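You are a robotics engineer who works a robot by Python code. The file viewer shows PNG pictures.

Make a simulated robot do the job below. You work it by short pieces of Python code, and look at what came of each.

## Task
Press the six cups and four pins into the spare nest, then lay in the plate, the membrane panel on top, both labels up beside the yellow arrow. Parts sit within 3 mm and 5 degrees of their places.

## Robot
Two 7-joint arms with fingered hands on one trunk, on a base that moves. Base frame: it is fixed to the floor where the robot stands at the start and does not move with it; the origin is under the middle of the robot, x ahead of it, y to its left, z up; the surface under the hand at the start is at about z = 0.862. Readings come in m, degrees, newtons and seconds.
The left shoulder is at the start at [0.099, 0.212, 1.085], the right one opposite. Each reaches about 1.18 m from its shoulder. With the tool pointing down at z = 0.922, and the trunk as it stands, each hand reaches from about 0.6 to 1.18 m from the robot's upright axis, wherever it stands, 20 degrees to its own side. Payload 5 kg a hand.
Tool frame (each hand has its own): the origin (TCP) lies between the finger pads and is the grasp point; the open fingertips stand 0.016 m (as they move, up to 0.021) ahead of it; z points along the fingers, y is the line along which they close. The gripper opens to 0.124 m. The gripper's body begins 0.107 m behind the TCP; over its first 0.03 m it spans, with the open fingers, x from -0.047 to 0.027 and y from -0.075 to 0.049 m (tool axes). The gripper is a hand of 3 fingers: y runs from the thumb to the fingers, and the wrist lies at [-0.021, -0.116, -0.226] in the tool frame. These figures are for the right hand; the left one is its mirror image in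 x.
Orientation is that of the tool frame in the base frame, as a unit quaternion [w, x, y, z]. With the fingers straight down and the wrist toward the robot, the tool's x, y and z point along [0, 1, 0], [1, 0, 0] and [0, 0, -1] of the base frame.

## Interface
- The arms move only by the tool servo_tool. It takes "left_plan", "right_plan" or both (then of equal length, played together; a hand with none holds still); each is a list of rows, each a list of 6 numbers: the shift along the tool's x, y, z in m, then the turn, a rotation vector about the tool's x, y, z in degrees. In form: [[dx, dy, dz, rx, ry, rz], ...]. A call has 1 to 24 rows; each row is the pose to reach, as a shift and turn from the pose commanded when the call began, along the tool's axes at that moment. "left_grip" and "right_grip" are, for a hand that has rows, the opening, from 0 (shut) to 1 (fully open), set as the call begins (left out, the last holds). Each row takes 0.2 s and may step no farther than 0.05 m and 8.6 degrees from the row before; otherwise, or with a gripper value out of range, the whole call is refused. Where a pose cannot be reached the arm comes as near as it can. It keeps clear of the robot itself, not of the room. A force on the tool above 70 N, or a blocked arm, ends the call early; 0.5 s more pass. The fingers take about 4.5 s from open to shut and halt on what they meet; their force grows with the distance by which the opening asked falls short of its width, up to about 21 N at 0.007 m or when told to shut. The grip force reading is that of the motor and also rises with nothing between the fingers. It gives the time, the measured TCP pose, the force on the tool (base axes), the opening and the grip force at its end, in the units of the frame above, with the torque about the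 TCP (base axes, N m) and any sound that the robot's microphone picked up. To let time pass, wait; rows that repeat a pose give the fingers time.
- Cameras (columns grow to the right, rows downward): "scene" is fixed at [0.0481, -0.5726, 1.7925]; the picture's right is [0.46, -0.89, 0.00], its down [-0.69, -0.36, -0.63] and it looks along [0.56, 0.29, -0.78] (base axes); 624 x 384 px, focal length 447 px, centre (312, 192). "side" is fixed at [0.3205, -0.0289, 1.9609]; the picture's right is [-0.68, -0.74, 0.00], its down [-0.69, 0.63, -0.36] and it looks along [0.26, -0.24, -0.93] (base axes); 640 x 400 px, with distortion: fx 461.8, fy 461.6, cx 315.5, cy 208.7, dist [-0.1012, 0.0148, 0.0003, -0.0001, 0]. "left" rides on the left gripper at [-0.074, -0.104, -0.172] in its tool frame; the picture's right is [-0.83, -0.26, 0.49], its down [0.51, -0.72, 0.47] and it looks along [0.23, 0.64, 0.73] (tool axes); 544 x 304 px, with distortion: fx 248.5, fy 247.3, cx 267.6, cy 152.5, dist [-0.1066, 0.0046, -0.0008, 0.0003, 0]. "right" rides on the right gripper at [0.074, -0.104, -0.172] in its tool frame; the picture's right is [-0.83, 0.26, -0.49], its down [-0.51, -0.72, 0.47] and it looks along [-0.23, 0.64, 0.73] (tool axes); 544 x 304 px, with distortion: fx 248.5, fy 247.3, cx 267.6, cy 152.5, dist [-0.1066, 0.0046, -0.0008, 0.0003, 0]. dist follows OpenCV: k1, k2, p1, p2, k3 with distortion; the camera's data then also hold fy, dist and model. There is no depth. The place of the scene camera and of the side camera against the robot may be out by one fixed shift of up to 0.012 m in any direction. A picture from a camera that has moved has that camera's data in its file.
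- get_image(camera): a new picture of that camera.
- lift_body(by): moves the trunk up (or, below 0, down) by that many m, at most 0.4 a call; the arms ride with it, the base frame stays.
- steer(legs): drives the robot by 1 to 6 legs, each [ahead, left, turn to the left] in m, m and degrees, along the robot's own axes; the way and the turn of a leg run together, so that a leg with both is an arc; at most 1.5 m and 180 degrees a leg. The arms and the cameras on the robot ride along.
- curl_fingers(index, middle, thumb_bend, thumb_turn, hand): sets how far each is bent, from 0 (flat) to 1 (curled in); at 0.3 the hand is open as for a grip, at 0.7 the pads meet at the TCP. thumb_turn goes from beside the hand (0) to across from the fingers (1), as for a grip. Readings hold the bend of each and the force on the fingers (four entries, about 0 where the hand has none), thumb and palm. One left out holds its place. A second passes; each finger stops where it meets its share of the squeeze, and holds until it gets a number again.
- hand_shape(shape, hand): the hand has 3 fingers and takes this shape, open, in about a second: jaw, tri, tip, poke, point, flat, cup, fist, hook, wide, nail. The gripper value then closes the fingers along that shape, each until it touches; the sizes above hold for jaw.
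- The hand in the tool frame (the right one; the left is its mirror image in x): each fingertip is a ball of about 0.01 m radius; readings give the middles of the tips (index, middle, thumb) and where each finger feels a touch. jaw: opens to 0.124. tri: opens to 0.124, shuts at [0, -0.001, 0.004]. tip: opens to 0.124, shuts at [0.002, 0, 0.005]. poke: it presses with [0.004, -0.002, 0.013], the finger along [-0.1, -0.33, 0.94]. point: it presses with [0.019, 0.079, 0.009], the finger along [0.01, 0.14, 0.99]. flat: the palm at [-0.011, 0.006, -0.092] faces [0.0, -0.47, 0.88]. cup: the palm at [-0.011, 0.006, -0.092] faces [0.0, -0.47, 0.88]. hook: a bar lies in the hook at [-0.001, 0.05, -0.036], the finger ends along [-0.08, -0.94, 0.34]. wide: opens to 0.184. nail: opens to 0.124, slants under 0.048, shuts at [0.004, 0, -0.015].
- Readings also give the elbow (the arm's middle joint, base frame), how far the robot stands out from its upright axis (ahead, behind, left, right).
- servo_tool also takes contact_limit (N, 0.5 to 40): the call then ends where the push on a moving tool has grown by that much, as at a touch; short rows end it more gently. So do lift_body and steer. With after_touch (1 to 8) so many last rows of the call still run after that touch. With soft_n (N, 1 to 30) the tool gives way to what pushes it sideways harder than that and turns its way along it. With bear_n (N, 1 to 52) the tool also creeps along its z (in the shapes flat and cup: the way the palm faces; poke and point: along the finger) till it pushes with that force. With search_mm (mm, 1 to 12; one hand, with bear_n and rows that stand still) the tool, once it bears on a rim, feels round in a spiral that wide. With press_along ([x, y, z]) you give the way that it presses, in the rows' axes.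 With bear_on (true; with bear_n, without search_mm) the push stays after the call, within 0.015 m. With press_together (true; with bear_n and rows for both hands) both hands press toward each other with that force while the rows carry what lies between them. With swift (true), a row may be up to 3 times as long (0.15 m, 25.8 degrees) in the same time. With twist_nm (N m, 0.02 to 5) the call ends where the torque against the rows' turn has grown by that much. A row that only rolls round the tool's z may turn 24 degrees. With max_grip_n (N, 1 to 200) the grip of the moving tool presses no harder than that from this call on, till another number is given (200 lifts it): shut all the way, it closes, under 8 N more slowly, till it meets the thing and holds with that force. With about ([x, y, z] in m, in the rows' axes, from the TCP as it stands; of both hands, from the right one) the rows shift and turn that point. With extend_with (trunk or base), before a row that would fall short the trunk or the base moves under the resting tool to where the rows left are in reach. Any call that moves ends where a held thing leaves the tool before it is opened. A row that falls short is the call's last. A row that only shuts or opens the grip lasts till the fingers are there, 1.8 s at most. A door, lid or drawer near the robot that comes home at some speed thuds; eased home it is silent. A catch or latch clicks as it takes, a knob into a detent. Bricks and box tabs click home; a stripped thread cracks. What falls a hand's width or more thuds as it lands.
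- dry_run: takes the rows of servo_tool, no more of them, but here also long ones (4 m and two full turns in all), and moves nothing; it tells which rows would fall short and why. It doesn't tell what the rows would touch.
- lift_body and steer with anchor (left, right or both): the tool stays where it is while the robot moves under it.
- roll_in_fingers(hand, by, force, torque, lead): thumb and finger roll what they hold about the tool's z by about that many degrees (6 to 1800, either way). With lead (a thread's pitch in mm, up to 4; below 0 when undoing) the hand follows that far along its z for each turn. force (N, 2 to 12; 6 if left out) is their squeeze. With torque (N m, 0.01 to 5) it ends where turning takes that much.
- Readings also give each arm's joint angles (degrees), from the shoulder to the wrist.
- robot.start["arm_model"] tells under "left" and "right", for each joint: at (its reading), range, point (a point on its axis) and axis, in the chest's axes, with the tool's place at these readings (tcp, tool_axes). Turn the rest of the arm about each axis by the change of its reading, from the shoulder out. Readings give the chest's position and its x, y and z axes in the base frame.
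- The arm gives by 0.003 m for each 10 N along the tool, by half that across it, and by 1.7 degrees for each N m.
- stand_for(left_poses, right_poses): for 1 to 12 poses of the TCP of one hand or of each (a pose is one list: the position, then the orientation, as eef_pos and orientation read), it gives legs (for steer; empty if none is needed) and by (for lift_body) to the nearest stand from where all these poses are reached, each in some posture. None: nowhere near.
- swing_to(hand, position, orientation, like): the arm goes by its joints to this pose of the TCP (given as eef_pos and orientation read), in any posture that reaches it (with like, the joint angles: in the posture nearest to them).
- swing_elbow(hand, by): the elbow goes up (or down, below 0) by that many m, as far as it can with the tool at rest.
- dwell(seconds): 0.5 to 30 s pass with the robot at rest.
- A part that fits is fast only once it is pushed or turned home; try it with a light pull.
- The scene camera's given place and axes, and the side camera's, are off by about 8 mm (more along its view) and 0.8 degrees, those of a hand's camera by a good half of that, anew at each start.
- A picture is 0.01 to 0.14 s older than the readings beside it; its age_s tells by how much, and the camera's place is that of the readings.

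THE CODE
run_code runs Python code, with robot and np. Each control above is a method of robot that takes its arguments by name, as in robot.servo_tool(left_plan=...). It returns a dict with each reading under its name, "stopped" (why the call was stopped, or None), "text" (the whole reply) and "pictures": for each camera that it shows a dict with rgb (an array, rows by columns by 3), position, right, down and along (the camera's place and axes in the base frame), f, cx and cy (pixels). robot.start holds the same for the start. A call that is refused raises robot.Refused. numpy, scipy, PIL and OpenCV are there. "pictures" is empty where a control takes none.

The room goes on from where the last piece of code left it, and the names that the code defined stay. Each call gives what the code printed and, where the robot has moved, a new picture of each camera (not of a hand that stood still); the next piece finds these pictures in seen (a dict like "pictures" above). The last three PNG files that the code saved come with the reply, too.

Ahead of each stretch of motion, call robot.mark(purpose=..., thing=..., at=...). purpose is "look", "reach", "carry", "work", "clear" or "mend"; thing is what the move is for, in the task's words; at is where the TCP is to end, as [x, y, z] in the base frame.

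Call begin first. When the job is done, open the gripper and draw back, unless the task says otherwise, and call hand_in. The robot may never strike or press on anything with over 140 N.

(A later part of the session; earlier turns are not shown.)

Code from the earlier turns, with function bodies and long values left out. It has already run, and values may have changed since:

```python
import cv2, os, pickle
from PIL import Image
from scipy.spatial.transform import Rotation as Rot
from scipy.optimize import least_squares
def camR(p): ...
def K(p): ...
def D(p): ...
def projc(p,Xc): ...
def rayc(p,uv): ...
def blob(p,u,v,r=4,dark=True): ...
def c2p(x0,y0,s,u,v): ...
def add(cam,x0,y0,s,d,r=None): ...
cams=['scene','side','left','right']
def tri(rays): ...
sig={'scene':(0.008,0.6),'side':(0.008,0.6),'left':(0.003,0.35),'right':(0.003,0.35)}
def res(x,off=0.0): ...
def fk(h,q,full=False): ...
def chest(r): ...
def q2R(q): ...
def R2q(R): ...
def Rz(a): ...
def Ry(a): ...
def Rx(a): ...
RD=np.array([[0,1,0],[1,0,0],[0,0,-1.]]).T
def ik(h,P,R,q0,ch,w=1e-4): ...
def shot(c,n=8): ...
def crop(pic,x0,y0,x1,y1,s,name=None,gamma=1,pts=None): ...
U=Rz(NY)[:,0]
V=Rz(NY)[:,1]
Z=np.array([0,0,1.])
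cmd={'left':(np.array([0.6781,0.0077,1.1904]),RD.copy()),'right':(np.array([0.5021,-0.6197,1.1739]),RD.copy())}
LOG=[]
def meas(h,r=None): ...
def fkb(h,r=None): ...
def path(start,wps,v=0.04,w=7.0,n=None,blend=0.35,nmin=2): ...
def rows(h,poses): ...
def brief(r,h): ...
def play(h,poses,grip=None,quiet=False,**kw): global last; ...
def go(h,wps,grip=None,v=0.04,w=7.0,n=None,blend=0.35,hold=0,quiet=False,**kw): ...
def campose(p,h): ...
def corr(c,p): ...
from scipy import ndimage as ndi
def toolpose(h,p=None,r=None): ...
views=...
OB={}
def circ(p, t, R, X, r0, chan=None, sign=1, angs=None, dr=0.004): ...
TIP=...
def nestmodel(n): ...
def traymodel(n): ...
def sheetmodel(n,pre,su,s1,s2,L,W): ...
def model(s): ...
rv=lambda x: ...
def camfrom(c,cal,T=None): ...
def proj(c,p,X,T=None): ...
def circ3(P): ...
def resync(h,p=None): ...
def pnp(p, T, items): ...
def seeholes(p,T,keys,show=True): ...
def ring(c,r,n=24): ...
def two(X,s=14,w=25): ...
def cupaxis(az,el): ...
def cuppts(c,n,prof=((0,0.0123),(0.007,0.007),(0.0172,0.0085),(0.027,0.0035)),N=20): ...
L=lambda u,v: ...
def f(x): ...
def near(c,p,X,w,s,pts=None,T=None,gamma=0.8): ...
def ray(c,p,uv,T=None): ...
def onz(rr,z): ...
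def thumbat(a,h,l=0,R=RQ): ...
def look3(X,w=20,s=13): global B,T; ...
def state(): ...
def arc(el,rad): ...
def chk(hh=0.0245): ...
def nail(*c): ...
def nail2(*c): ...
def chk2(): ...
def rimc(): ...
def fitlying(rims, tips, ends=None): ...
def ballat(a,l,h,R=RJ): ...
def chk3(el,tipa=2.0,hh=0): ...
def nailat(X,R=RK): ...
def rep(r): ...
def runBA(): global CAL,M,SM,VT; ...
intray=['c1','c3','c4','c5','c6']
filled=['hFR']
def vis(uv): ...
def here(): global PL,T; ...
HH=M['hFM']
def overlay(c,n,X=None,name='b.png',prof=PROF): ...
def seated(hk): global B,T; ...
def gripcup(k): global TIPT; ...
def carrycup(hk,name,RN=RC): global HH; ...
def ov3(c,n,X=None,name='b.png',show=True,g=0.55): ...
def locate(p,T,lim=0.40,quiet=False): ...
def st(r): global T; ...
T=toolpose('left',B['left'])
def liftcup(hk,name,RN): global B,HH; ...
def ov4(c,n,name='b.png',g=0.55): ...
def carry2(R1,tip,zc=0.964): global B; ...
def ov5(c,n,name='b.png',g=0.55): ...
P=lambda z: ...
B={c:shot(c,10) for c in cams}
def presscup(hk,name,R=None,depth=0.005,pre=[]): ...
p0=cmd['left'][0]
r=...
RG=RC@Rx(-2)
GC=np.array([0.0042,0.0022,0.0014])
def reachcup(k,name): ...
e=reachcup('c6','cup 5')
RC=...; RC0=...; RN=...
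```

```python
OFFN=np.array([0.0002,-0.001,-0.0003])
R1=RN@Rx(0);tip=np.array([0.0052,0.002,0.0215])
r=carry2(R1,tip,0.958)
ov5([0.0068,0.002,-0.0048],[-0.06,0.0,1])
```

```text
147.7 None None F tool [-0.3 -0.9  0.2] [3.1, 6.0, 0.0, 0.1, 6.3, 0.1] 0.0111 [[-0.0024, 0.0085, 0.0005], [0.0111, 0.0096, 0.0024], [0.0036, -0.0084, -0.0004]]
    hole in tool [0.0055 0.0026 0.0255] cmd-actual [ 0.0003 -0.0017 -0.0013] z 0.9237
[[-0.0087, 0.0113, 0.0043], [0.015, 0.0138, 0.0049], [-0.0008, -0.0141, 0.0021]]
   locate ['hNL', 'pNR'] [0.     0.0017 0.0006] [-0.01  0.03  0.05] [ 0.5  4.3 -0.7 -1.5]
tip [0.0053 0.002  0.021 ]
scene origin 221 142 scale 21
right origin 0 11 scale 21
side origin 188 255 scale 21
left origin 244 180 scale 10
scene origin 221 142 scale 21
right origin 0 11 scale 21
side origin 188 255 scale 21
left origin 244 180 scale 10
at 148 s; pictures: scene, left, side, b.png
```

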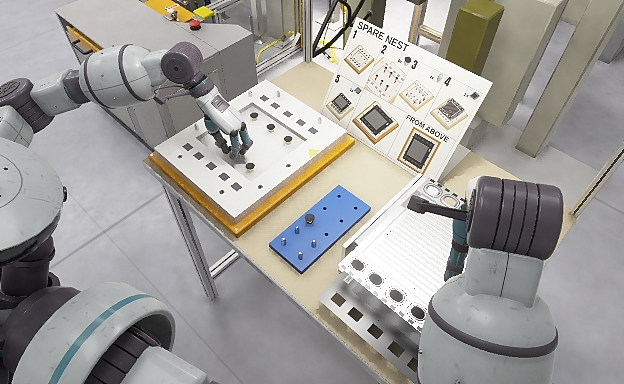

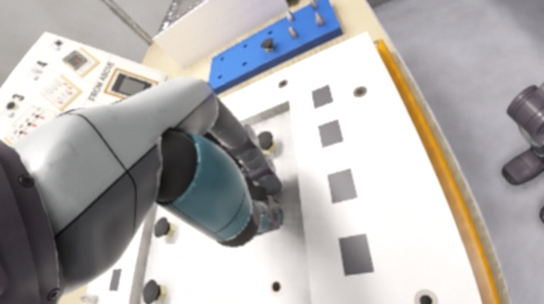

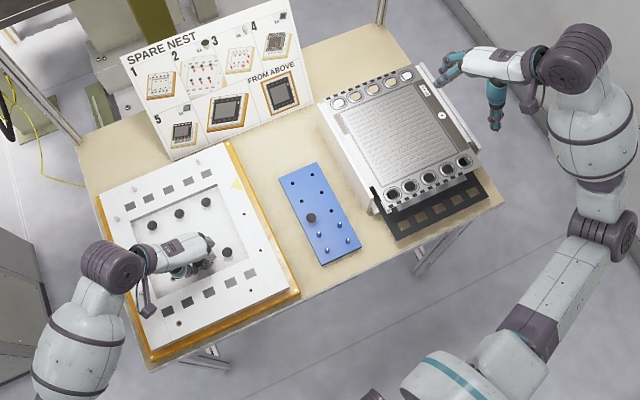

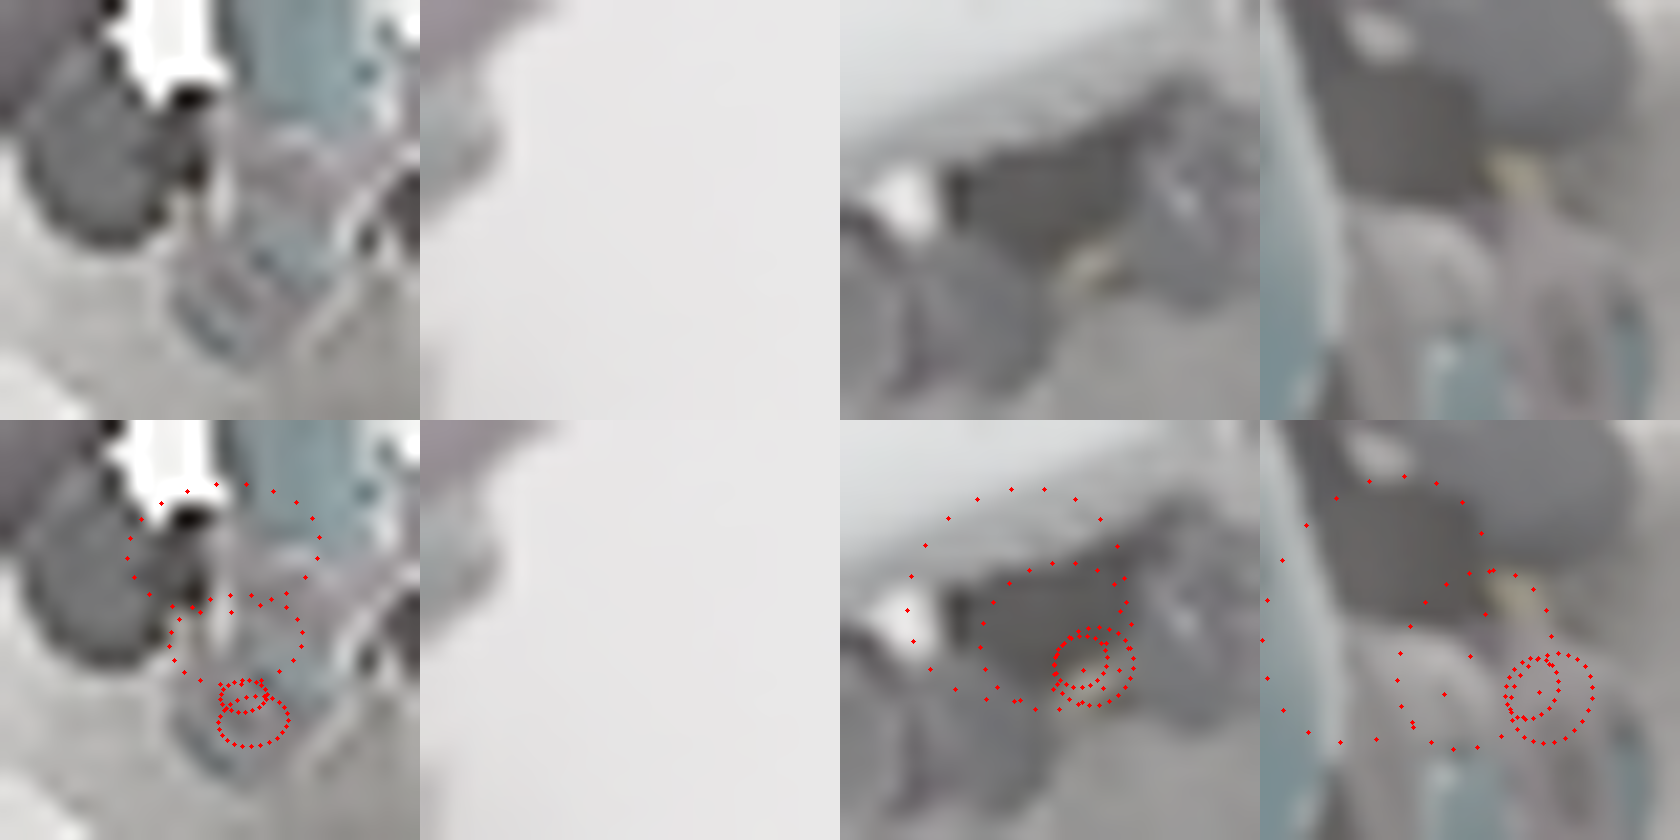

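```python
Bold=B;Told=T;PNM=(PL,T)
p0=cmd['left'][0]+R1@np.array([0.0002,0.0004,0])
r=play('left',[(p0+[0,0,-z],R1) for z in(0.003,0.006,0.0084)],quiet=True);st(r);print(r['left_fingertips'])
B={c:shot(c,10) for c in cams};ov5([0.0068,0.002,-0.0048],[-0.06,0.0,1])
```

```text
148.8 None None F tool [-0.9  0.9 -0.9] [2.8, 7.0, 0.1, 0.1, 8.0, 0.0] 0.0103 [[-0.0024, 0.008, 0.0025], [0.0124, 0.0078, 0.0024], [0.0017, -0.0087, 0.0026]]
    hole in tool [ 0.0053 -0.0002  0.0161] cmd-actual [ 0.0005  0.0007 -0.0003] z 0.9144
[[-0.0091, 0.0094, 0.0038], [0.0159, 0.0134, 0.0032], [-0.0012, -0.014, 0.0034]]
tip [0.0053 0.002  0.021 ]
scene origin 222 145 scale 21
right origin 0 15 scale 21
side origin 190 255 scale 21
left origin 244 180 scale 10
scene origin 222 145 scale 21
right origin 0 15 scale 21
side origin 190 255 scale 21
left origin 244 180 scale 10
at 149 s; pictures: scene, left, side, b.png
```

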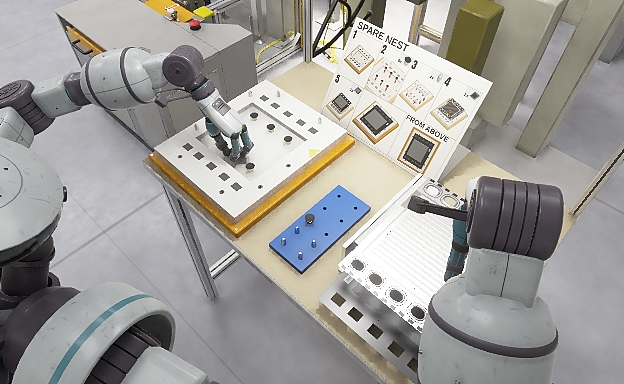

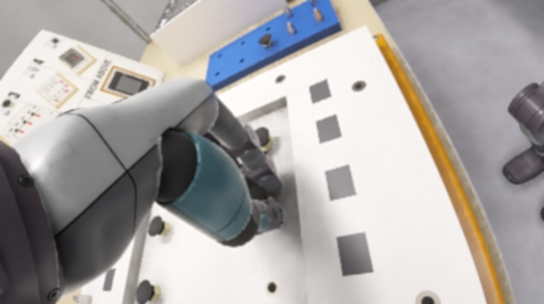

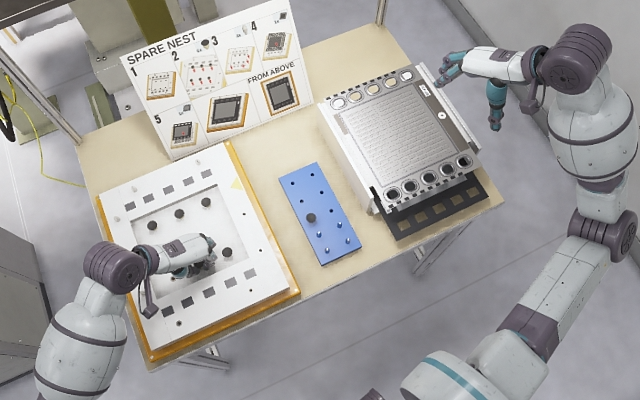

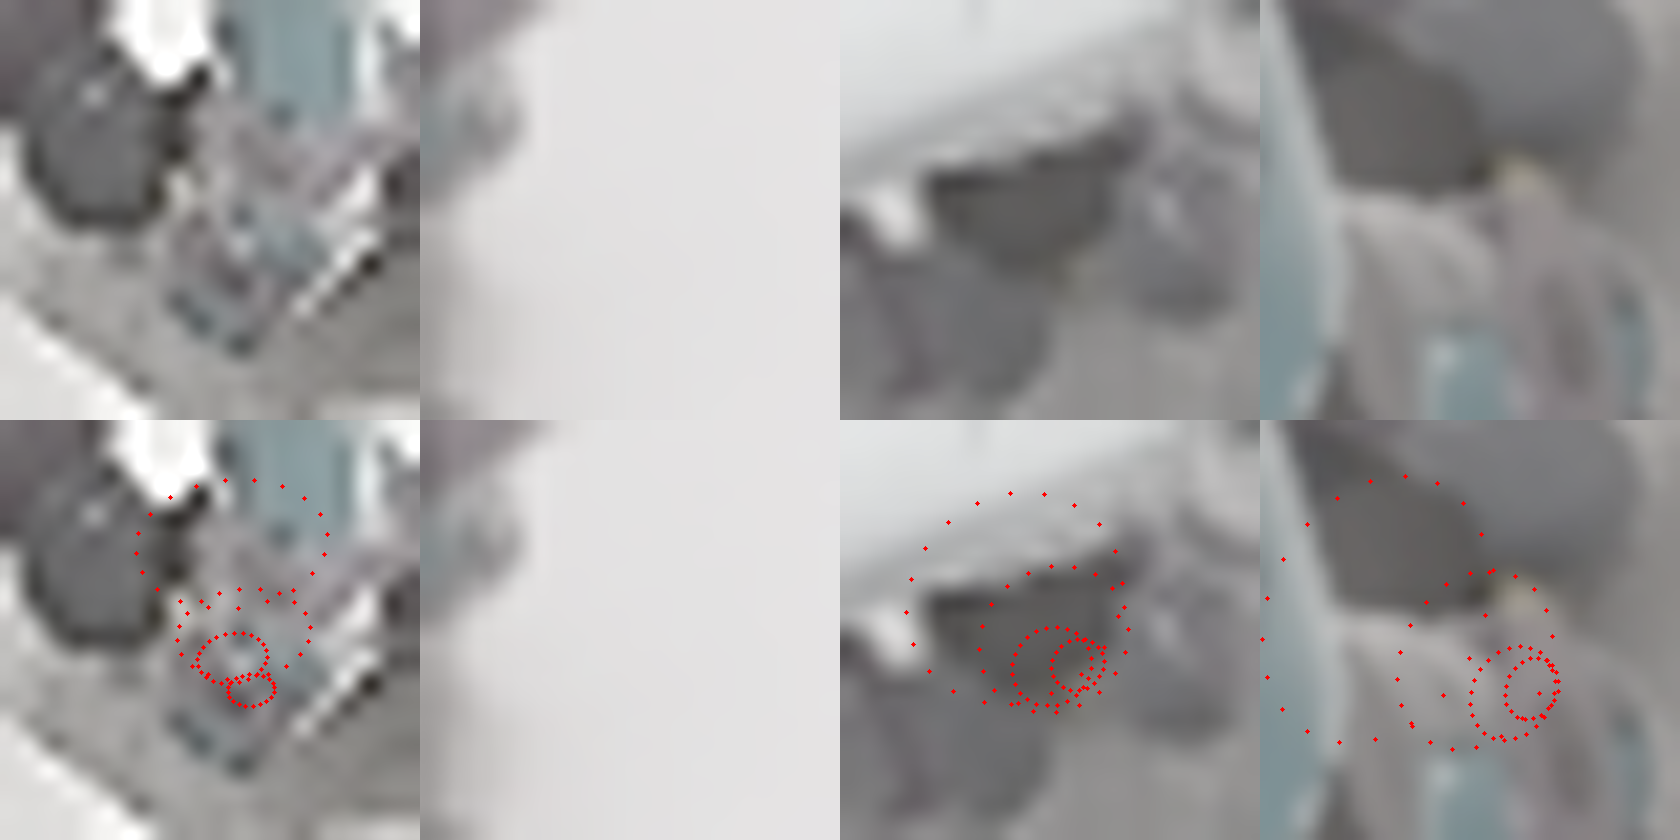

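```python
r=play('left',[cmd['left']],grip=0.24,quiet=True);st(r);here()
B={c:shot(c,10) for c in cams};ov5(T[1].T@(HH+[0,0,0.0165]-T[0]),T[1].T@-Z)
```

```text
150.5 None None F tool [ 1.3 -0.5 -2.8] [0.0, 0.0, 0.0, 0.1, 2.7, 0.0] 0.0337 [None, None, [-0.0049, -0.0314, 0.0155]]
    hole in tool [0.0056 0.0005 0.0164] cmd-actual [ 0.0008  0.0001 -0.0007] z 0.9147
   locate ['pNR'] [-0.0001  0.0001 -0.0001] [ 0. -0. -0.] [0.1 0.1]
tip [0.0057 0.0005 0.0257]
scene origin 222 144 scale 21
right origin 0 14 scale 21
side origin 190 255 scale 21
left origin 244 180 scale 10
scene origin 222 144 scale 21
right origin 0 14 scale 21
side origin 190 255 scale 21
left origin 244 180 scale 10
at 150 s; pictures: scene, left, side, b.png
```

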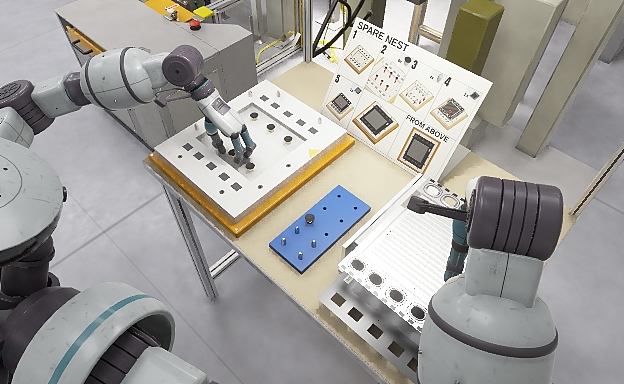

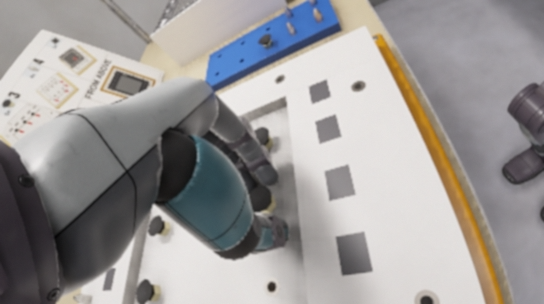

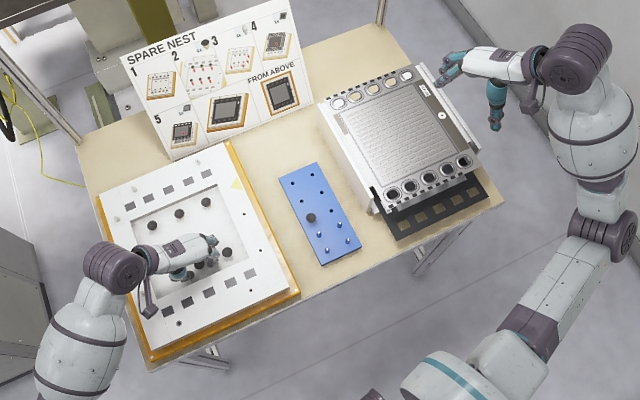

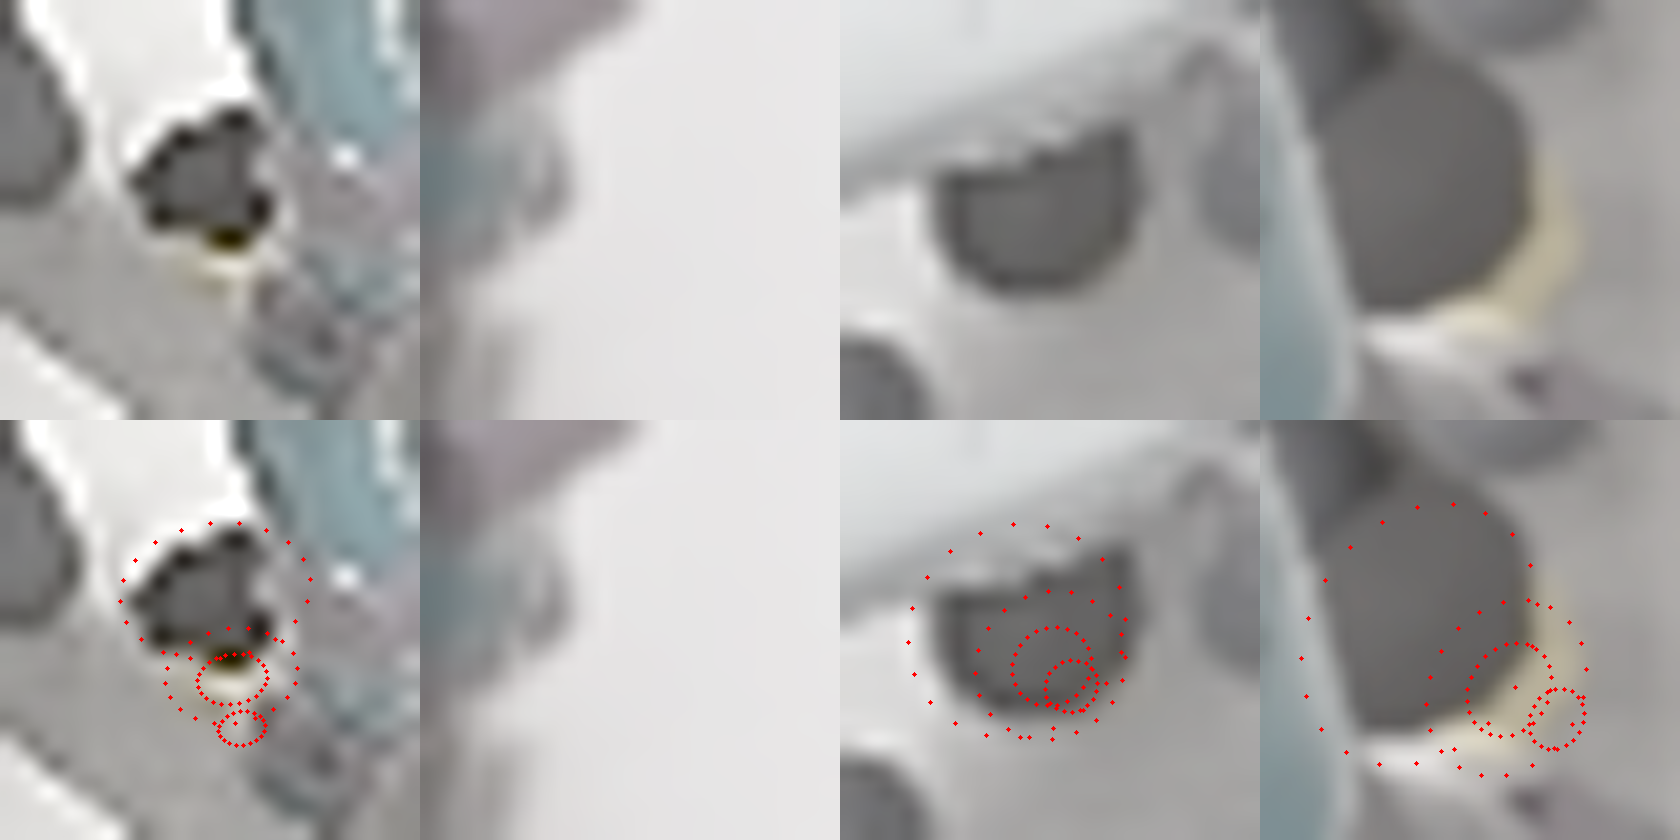

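```python
PICS=[PNM[0],B['left']]
filled.append('hNM')
r=presscup('hNM','cup 5',Rz(-88)@RD@Rx(-5))
seated('hNM');PICS.append(B['left'])
print(list(views.keys()) if hasattr(views,'keys') else len(views),SM,CAL)
```

```text
152.9 None snap [0.0, 1.4, 8.4] [0.1, 0.1, 0.0, 0.0, 8.4, 0.0] [None, None, [-0.004, -0.0284, 0.0155]] [0.6944, -0.0377, 0.9336] [ 0.696  -0.0379  0.9283]
scene origin 218 139 scale 20
side origin 185 252 scale 20
left origin 258 209 scale 10
['scene', 'side', 'L0', 'R0', 'L1', 'L2', 'L3', 'L4', 'L5'] [  0.7618  -0.0299 -16.9647   0.9147   0.8983   0.0701   0.0712   0.1408   0.0525   0.1006   0.1772   0.0871   0.1437   0.0002  -0.1      0.2059   0.1692   0.1036   0.1138   0.6148  -0.3157 -16.8569
   0.8744   0.8913   0.8969   0.028    0.0971   0.0549  -0.0576  -0.1024   0.1271   0.0542   0.6123  -0.589  -16.9183   0.9524   0.5482  -0.5755 -17.0314   0.8947   0.169    0.1335] {'scene': array([-0.0074,  0.0008, -0.0049, -0.007 ,  0.0023, -0.0162]), 'side': array([-0.0003, -0.007 , -0.0084, -0.001 , -0.0016, -0.0005]), 'left': array([-0.0002, -0.0048, -0.0034,  0.003 ,  0.0055, -0.0071]), 'right': array([ 0.0019,  0.0005, -0.0019,  0.0008,  0.0022,  0.0149])}
at 153 s; pictures: scene, left, side, b.png
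```

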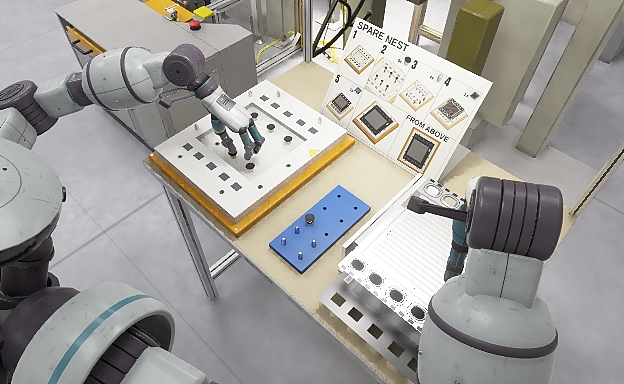

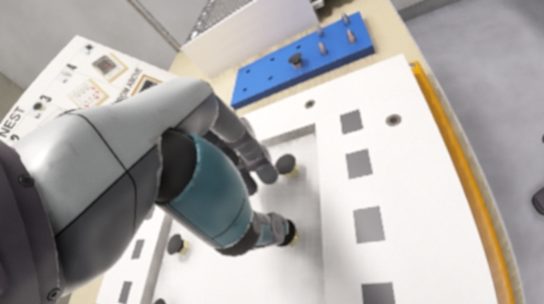

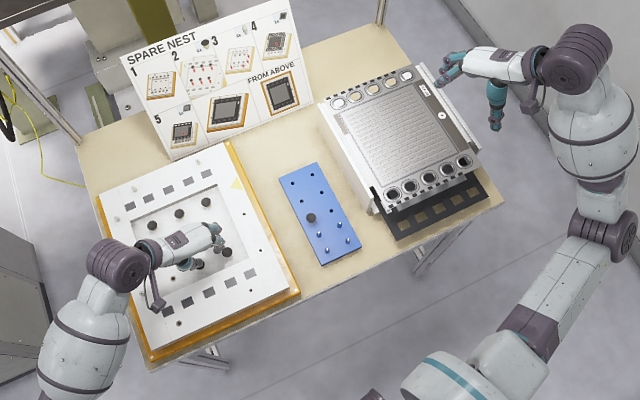

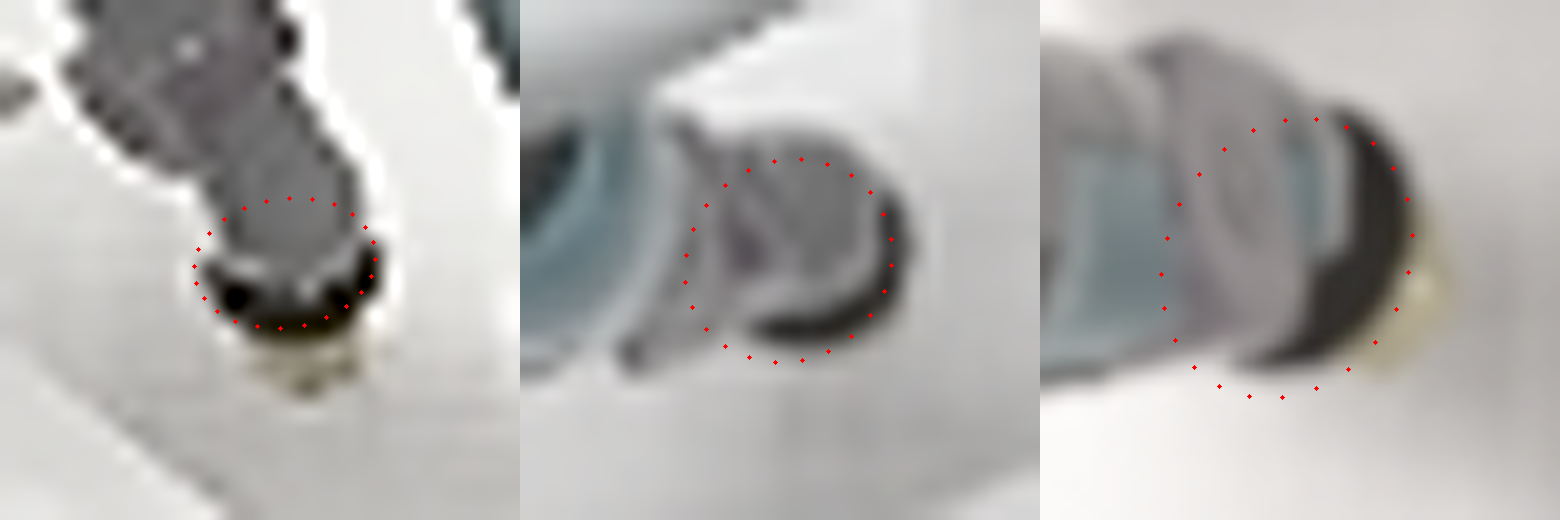

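```python
print({v:[k for (a,k) in OB if a==v] for v in views})
for i,p in enumerate(PICS): views['N%d'%i]={'cam':'left','p':p,'T':toolpose('left',p)}
def rect(v,X,half,res=0.00025,T=None):
    w=views[v] if isinstance(v,str) else v;p=w['p'];t,R=camfrom(w['cam'],CAL[w['cam']],T if T is not None else (VT.get(v,w.get('T')) if isinstance(v,str) else w.get('T')))
    a=np.arange(-half,half+1e-9,res);A,Bv=np.meshgrid(-a,-a,indexing='ij');Pw=X+A[...,None]*U+Bv[...,None]*V
    Xc=(Pw.reshape(-1,3)-t)@R;uv=projc(p,Xc).reshape(len(a),len(a),2).astype(np.float32)
    ok=((Xc[:,2]>0.02)&(np.linalg.norm(Xc[:,:2],axis=1)<1.75*Xc[:,2])).reshape(len(a),len(a))&(uv[...,0]>0)&(uv[...,1]>0)&(uv[...,0]<p['rgb'].shape[1]-1)&(uv[...,1]<p['rgb'].shape[0]-1)
    im=cv2.remap(p.get('f32',p['rgb'].astype(np.float32)),uv[...,0],uv[...,1],cv2.INTER_CUBIC);im[~ok]=0
    return im,Pw,ok,(t,R)
NK=['hFL','hFM','hFR','hNL','hNM','hNR','pRF','pRN','pNR','pNL']+['sN%d'%i for i in range(1,6)]+['sF%d'%i for i in range(1,6)]
rowsI=[]
for v in views:
    rowsI.append(np.hstack([cv2.resize(np.clip(rect(v,M[k],0.022)[0],0,255).astype(np.uint8),(84,84),interpolation=cv2.INTER_AREA) for k in NK]))
im=np.vstack(rowsI);im[42::84,42::84]=(255,0,0);im[41::84,42::84]=(255,0,0);im[42::84,41::84]=(255,0,0);im[41::84,41::84]=(255,0,0);Image.fromarray(im).save('a.png');print(list(views))
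```

```text
{'scene': ['hFL', 'hFM', 'hFR', 'hNL', 'hNM', 'hNR', 'pRF', 'pRN', 'pNR', 'pNL', 'sF1', 'sF2', 'sF3', 'sF4', 'sF5', 'sN1', 'sN2', 'sN3', 'sN4', 'sN5', 'cNL', 'cNR', 'cFR', 'cFL', 'rFL', 'rFR', 'tFL', 'tFR', 'tNR', 'c1', 'c2', 'c3', 'c4', 'c5', 'c6', 'p1', 'p2', 'p3', 'p4', 'mN1', 'mN2', 'mN3', 'mN4', 'mF1', 'mF2', 'qN1', 'qN2', 'qN3', 'qN4', 'qNL', 'mNL', 'mFL'], 'side': ['hFM', 'hFR', 'hNM', 'hNR', 'pRF', 'pRN', 'pNR', 'pNL', 'sF3', 'sF4', 'sF5', 'sN1', 'sN2', 'sN3', 'sN4', 'sN5', 'cNL', 'cNR', 'cFR', 'cFL', 'rFR', 'tFR', 'tNR', 'c2', 'c4', 'c5', 'c6', 'p1', 'p2', 'p3', 'p4', 'tFL', 'c1', 'c3', 'mN1', 'mN2', 'mN3', 'mN4', 'mN5', 'mF1', 'mF2', 'mF3', 'mF4', 'mF5', 'qN1', 'qN2', 'qN3', 'qN4', 'qNL', 'mFL', 'qNR', 'qN5', 'mNR', 'mFR'], 'L0': ['hFL', 'hFM', 'hFR', 'hNL', 'hNM', 'hNR', 'pRF', 'pRN', 'pNR', 'sF1', 'sF2', 'sF3', 'sF4', 'sF5', 'sN2', 'sN3', 'sN4', 'sN5', 'cFR', 'rFL', 'rFR', 'tFL', 'tFR', 'c1', 'c2', 'c3', 'c5'], 'R0': ['hFM', 'hFR', 'pRF', 'sF4', 'sF5', 'cFR', 'tFL', 'tFR', 'tNR', 'c1', 'c2', 'c3', 'c4', 'c5', 'c6', 'p1', 'p2', 'p3', 'p4', 'mN1', 'mN2', 'mN3', 'mN4', 'mN5', 'mF1', 'mF2', 'mF3', 'mF4', 'mF5', 'qN1', 'qN2', 'qN3', 'qNL', 'mNL'], 'L1': ['c1', 'c2', 'c3', 'c4', 'c5', 'c6', 'p2', 'p4', 'p1', 'p3', 'tFR', 'tFL', 'mN1', 'mN2', 'qN1', 'mNL', 'mF2'], 'L2': ['c2', 'c3', 'c4', 'c5', 'c6'], 'L3': ['c1', 'c3', 'c4', 'c5', 'c6'], 'L4': ['hFM', 'hNR', 'pRF', 'pRN', 'sF3', 'tFL', 'c1'], 'L5': ['hFM', 'hNR', 'hNM', 'pRF', 'pRN', 'pNR']}
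['scene', 'side', 'L0', 'R0', 'L1', 'L2', 'L3', 'L4', 'L5', 'N0', 'N1', 'N2']
at 153 s; pictures: a.png
```

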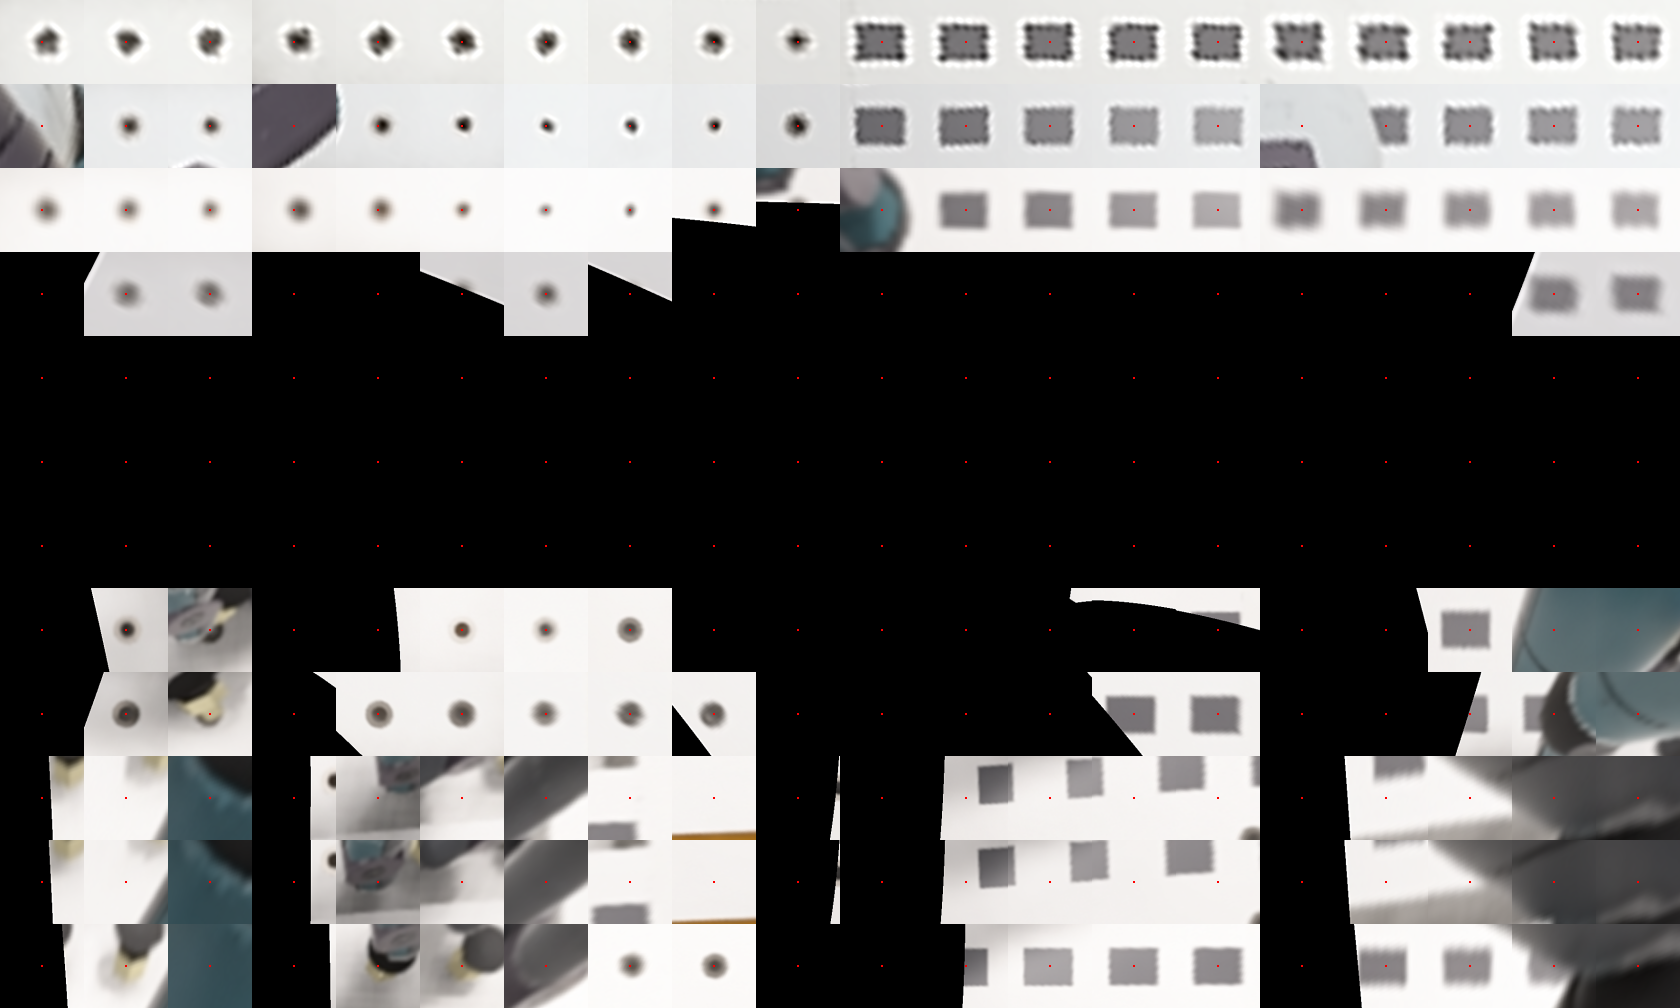

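```python
print(list(VT.keys())); print([ (p['position'],toolpose('left',p)[0]) for p in PICS]); print(PNM[1][0])
```

```text
['L0', 'R0', 'L1', 'L2', 'L3', 'L4', 'L5']
[(array([0.6209, 0.0987, 1.0949]), array([ 0.6932, -0.0277,  0.93  ])), (array([0.62  , 0.0979, 1.0859]), array([ 0.6929, -0.0279,  0.9269])), (array([0.617 , 0.0769, 1.0945]), array([ 0.6948, -0.0378,  0.933 ]))]
[ 0.6895 -0.0066  0.9237]
at 153 s; pictures: none, as the robot has not moved
```

```python
LT={l['time_s']:l for l in LOG}
views['N0']['T']=toolpose('left',PICS[0],LT[147.7]);views['N1']['T']=toolpose('left',PICS[1],LT[150.5])
def feat(w,k,T=None,X=None):
    X=M[k] if X is None else X;sq=k[0]=='s'
    im,Pw,ok,(t,R)=rect(w,X,0.021 if sq else 0.014,0.0003,T)
    n=im.shape[0];ii,jj=np.mgrid[:n,:n];du=(ii-n//2)*0.0003;dv=(jj-n//2)*0.0003
    msk=((np.abs(du)<0.016)&(np.abs(dv)<0.0205)) if sq else (np.hypot(du,dv)<0.0125)
    if not ok[msk].all(): return None
    g=(np.clip(im.mean(2),0,255)/255)**1.5;rim=msk&~ndi.binary_erosion(msk,iterations=4)
    A=np.c_[np.ones(rim.sum()),du[rim],dv[rim]];co=np.linalg.lstsq(A,g[rim],rcond=None)[0];bg=co[0]+co[1]*du+co[2]*dv
    if np.abs(g[rim]/bg[rim]-1).max()>0.14 or co[0]<0.25: return None
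    d=(1-g/bg)*msk
    if d.max()<0.25: return None
    lev=np.median(d[d>0.5*d.max()])*0.5 if sq else 0.3*d.max()
    wt=np.clip((d-lev)/lev*2+0.5,0,1);area=wt.sum()*0.09
    if (sq and not 380<area<640) or (not sq and not 15<area<260): return None
    c=(Pw*wt[...,None]).sum((0,1))/wt.sum()
    p=(views[w] if isinstance(w,str) else w)['p']
    return projc(p,(c-t)@R)[0],c-X
def addview(v):
    for k in NK:
        if k in filled and v[0]=='N' and int(v[1:])>=FILLV.get(k,0): continue
        if k=='hFR' and v in('L4','L5'): continue
        a=feat(v,k)
        if a is not None: OB[(v,k)]=(a[0],0.15 if k[0]=='s' else 0.2)
    print(v,[k for (a,k) in OB if a==v and k in NK])
FILLV={}
for v in views: addview(v)
DK={k:np.zeros(2) for k in NK}
def runBA2(show=True):
    global CAL,SM,M,VT,DK
    hv=[v for v in views if 'T' in views[v]];ns=len(SM)
    def unpack(x):
        cal={c:x[6*i:6*i+6] for i,c in enumerate(cams)};o=24
        e={v:x[o+6*i:o+6*i+6] for i,v in enumerate(hv)};o+=6*len(hv)
        T={v:(views[v]['T'][0]+e[v][:3],rv(e[v][3:])@views[v]['T'][1]) for v in hv}
        s=x[o:o+ns];d=x[o+ns:].reshape(-1,2);m=model(s)
        for k,dd in zip(NK,d): m[k]=m[k]+dd[0]*U+dd[1]*V
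        for k in m:
            if k[0] in'mq' and k[2].isdigit(): m[k]=m[k]+d[-1]['mq'.index(k[0])]*V
        return cal,e,T,s,d,m
    KS={v:[k for (a,k) in OB if a==v] for v in views}
    def f(x,det=False):
        cal,e,T,s,d,m=unpack(x);r=[];CP={}
        for v,w in views.items():
            t,R=CP[v]=camfrom(w['cam'],cal[w['cam']],T.get(v));ks=KS[v]
            if not ks: continue
            q=projc(w['p'],(np.array([m[k] for k in ks])-t)@R)-np.array([OB[(v,k)][0] for k in ks])
            r.append((q/np.array([OB[(v,k)][1] for k in ks])[:,None]).ravel())
            if det: print(v,'rms',np.sqrt((q**2).mean()).round(2),[(k,a.round(1)) for k,a in zip(ks,q) if np.abs(a).max()>0.6],(e[v][:3]*1000).round(1) if v in e else '')
        for v,hvn,x3,uv,sg in TIP:
            t,R=CP[v];r.append((projc(views[v]['p'],(T[hvn][0]+T[hvn][1]@x3-t)@R)[0]-uv)/sg)
        for c in cams: r+= [cal[c][:3]/sig[c][0],np.degrees(cal[c][3:])/sig[c][1]]
        for v in hv: r+=[e[v][:3]/0.0006,np.degrees(e[v][3:])/0.1]
        r.append(np.array([s[3]-0.9147,s[4]-0.8983,s[23]-0.8912])/0.0002);r.append(d.ravel()/0.003)
        return np.concatenate(r)
    s=least_squares(f,np.r_[np.concatenate([CAL[c] for c in cams]),np.zeros(6*len(hv)),SM,np.zeros(2*len(NK)+2)],loss='soft_l1',x_scale='jac',max_nfev=40)
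    CAL,e,VT,SM,d,M=unpack(s.x)
    if show:
        f(s.x,True);print('cost',s.cost,len(s.fun))
        for c in cams:print(c,CAL[c][:3],np.degrees(CAL[c][3:]))
        print('nest',SM[:19]);print('tray',SM[19:32]);print('sheets',SM[32:],d[-1])
        C=np.r_[SM[:2],0];print({k:((M[k]-C)@np.c_[U,V]*1000).round(1).tolist() for k in NK})
OLD=(dict(CAL),SM.copy(),dict(M),dict(VT))
import time;t0=time.time();runBA2();print(time.time()-t0)
print({k:((M[k]-OLD[2][k])*1000).round(1).tolist() for k in NK+['c5','p1','p4']})
```

```text
scene ['hFL', 'hFM', 'hFR', 'hNL', 'hNM', 'hNR', 'pRF', 'pRN', 'pNR', 'pNL', 'sF1', 'sF2', 'sF3', 'sF4', 'sF5', 'sN1', 'sN2', 'sN3', 'sN4', 'sN5']
side ['hFM', 'hFR', 'hNM', 'hNR', 'pRF', 'pRN', 'pNR', 'pNL', 'sF3', 'sF4', 'sF5', 'sN1', 'sN2', 'sN3', 'sN4', 'sN5']
L0 ['hFL', 'hFM', 'hFR', 'hNL', 'hNM', 'hNR', 'pRF', 'pRN', 'pNR', 'sF1', 'sF2', 'sF3', 'sF4', 'sF5', 'sN2', 'sN3', 'sN4', 'sN5']
R0 ['hFM', 'hFR', 'pRF', 'sF4', 'sF5']
L1 []
L2 []
L3 []
L4 ['hFM', 'hNR', 'pRF', 'pRN', 'sF3']
L5 ['hFM', 'hNR', 'hNM', 'pRF', 'pRN', 'pNR', 'sN5']
N0 ['pRN', 'pNR', 'sN2', 'sN3', 'sN4', 'sN5']
N1 ['pRN', 'pNR', 'sN2', 'sN3', 'sN4', 'sN5']
N2 ['pRN', 'pNR', 'sN3', 'sN4', 'sN5']
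scene rms 0.18 [] 
side rms 0.3 [('cNL', array([-1.5,  0.4])), ('mN1', array([-0.3,  0.7])), ('mFL', array([-0.6,  0.9])), ('mNR', array([ 0.7, -0.6]))] 
L0 rms 0.18 [('tFL', array([-0.6,  0. ]))] [ 0.1 -0.1 -0.1]
R0 rms 0.32 [('tNR', array([-1.1, -0.3])), ('mN1', array([ 0.7, -0.2])), ('mF1', array([0.3, 0.7]))] [0.  0.1 0.1]
L1 rms 4.47 [('tFL', array([0.1, 0.9])), ('mF2', array([-9.4, 24.2]))] [ 0.3 -0.2 -0.1]
L2 rms 0.25 [('c2', array([-0.3,  0.6]))] [-0.1  0.1  0.1]
L3 rms 0.08 [] [-0.  -0.2  0.2]
L4 rms 0.13 [] [-0.6 -0.1 -0.1]
L5 rms 0.07 [] [0.4 0.2 0.1]
N0 rms 0.04 [] [-0.3  0.  -0.1]
N1 rms 0.04 [] [-0.  -0.  -0.1]
N2 rms 0.03 [] [ 0.1  0.3 -0.2]
cost 86.31938013845947 585
scene [-0.0067 -0.0014 -0.0044] [-0.3426  0.1633 -0.837 ]
side [ 0.0014 -0.0063 -0.0065] [-0.0797  0.0187  0.0055]
left [-0.0002 -0.004  -0.003 ] [ 0.2966  0.3452 -0.3949]
right [ 0.0016  0.0005 -0.0016] [-0.0145  0.1043  0.7773]
nest [  0.7612  -0.0305 -16.9117   0.9145   0.8985   0.07     0.0699   0.1407   0.0525   0.1011   0.1766   0.0876   0.143    0.0006  -0.0994   0.206    0.1689   0.1037   0.1133]
tray [  0.615   -0.3159 -16.829    0.8741   0.8912   0.8966   0.0279   0.097    0.0548  -0.0575  -0.1024   0.1271   0.0543]
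sheets [  0.6123  -0.5909 -16.8575   0.9522   0.5492  -0.5738 -16.9533   0.8942   0.1689   0.1339] [ 0.0019 -0.0026]
{'hFL': [70.4, 69.1], 'hFM': [70.2, -0.7], 'hFR': [70.3, -70.7], 'hNL': [-69.4, 69.2], 'hNM': [-69.7, -0.6], 'hNR': [-69.7, -70.7], 'pRF': [0.3, -142.9], 'pRN': [-99.7, -142.8], 'pNR': [-176.8, -85.8], 'pNL': [-176.4, 89.5], 'sN1': [-140.4, 103.5], 'sN2': [-140.4, 55.4], 'sN3': [-140.6, 2.2], 'sN4': [-140.7, -50.8], 'sN5': [-140.7, -98.7], 'sF1': [141.3, 103.3], 'sF2': [141.2, 54.9], 'sF3': [141.1, 2.0], 'sF4': [141.1, -50.9], 'sF5': [141.0, -98.7]}
3.045273542404175
{'hFL': [-1.0, -2.4, 0.3], 'hFM': [-0.7, -1.1, 0.3], 'hFR': [-0.0, -0.1, 0.3], 'hNL': [-0.7, -2.9, 0.3], 'hNM': [-0.4, -1.5, 0.3], 'hNR': [0.1, -0.6, 0.3], 'pRF': [0.1, -0.1, -0.2], 'pRN': [0.3, -0.4, -0.2], 'pNR': [0.2, -0.1, -0.2], 'pNL': [0.5, 1.0, -0.2], 'sN1': [0.1, 1.7, -0.2], 'sN2': [0.3, 1.6, -0.2], 'sN3': [0.0, 1.1, -0.2], 'sN4': [0.0, 0.6, -0.2], 'sN5': [0.2, 0.7, -0.2], 'sF1': [0.5, 2.3, -0.2], 'sF2': [0.5, 1.9, -0.2], 'sF3': [0.4, 1.6, -0.2], 'sF4': [0.5, 1.2, -0.2], 'sF5': [0.6, 1.4, -0.2], 'c5': [0.2, -0.2, -0.0], 'p1': [0.2, -0.3, -0.3], 'p4': [0.2, -0.2, -0.3]}
at 153 s; pictures: none, as the robot has not moved
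```

```python
OB.pop(('L1','mF2'),None)
def locate(p,T,lim=0.42,quiet=False):
    T0=T
    for it in range(2):
        t,R=camfrom('left',CAL['left'],T);items=[];nm=[]
        for k in intray:
            if k[0]=='c' and vis(projc(p,(M[k]-t)@R)[0]) and np.linalg.norm(M[k]-t)<0.27:
                c,r0,uv,e=circ(p,t,R,M[k],0.0123,2)
                if e<0.2:items.append((M[k],uv,0.3));nm.append(k)
        for k in NK:
            if k in filled or np.linalg.norm(M[k]-t)>lim: continue
            a=feat({'cam':'left','p':p},k,T)
            if a is not None: items.append((M[k],a[0],0.1));nm.append(k)
        if not items:
            if not quiet: print('no features')
            return T
        T,e=pnp(p,T0,items)
    if not quiet:print('   locate',nm,(T[0]-T0[0]).round(4),np.degrees(Rot.from_matrix(T[1]@T0[1].T).as_rotvec()).round(2),np.abs(e).max().round(1))
    return T
RC=RC0;GC=np.array([0.0042,0.002,0.0018])
e=reachcup('c5','cup 6')
if np.abs(e[:2]).max()<0.0017 and e[2]<0.0006:
    PIN0=(PL,T)
    gripcup('c5');RN=Rz(-92)@RD;RC=RG
    liftcup('hNL','cup 6',RN);PIN1=(PL,T)
    ov4([0.0068,0.002,-0.0045],[-0.06,0,1])
else: look3(M['c5'])
```

```text
no features
cup error in tool [ 0.0008 -0.0012  0.0011] cmd-actual [ 0.0008  0.0008 -0.0008] [0.0, 0.0, 0.0, 0.1, 2.1, 0.0] 0.0288 [0.6058, -0.2872, 0.8943]
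left origin 216 156 scale 10
scene origin 289 197 scale 13
right origin 35 95 scale 13
side origin 290 197 scale 13
at 156 s; pictures: scene, left, side, a.png, b.png
```

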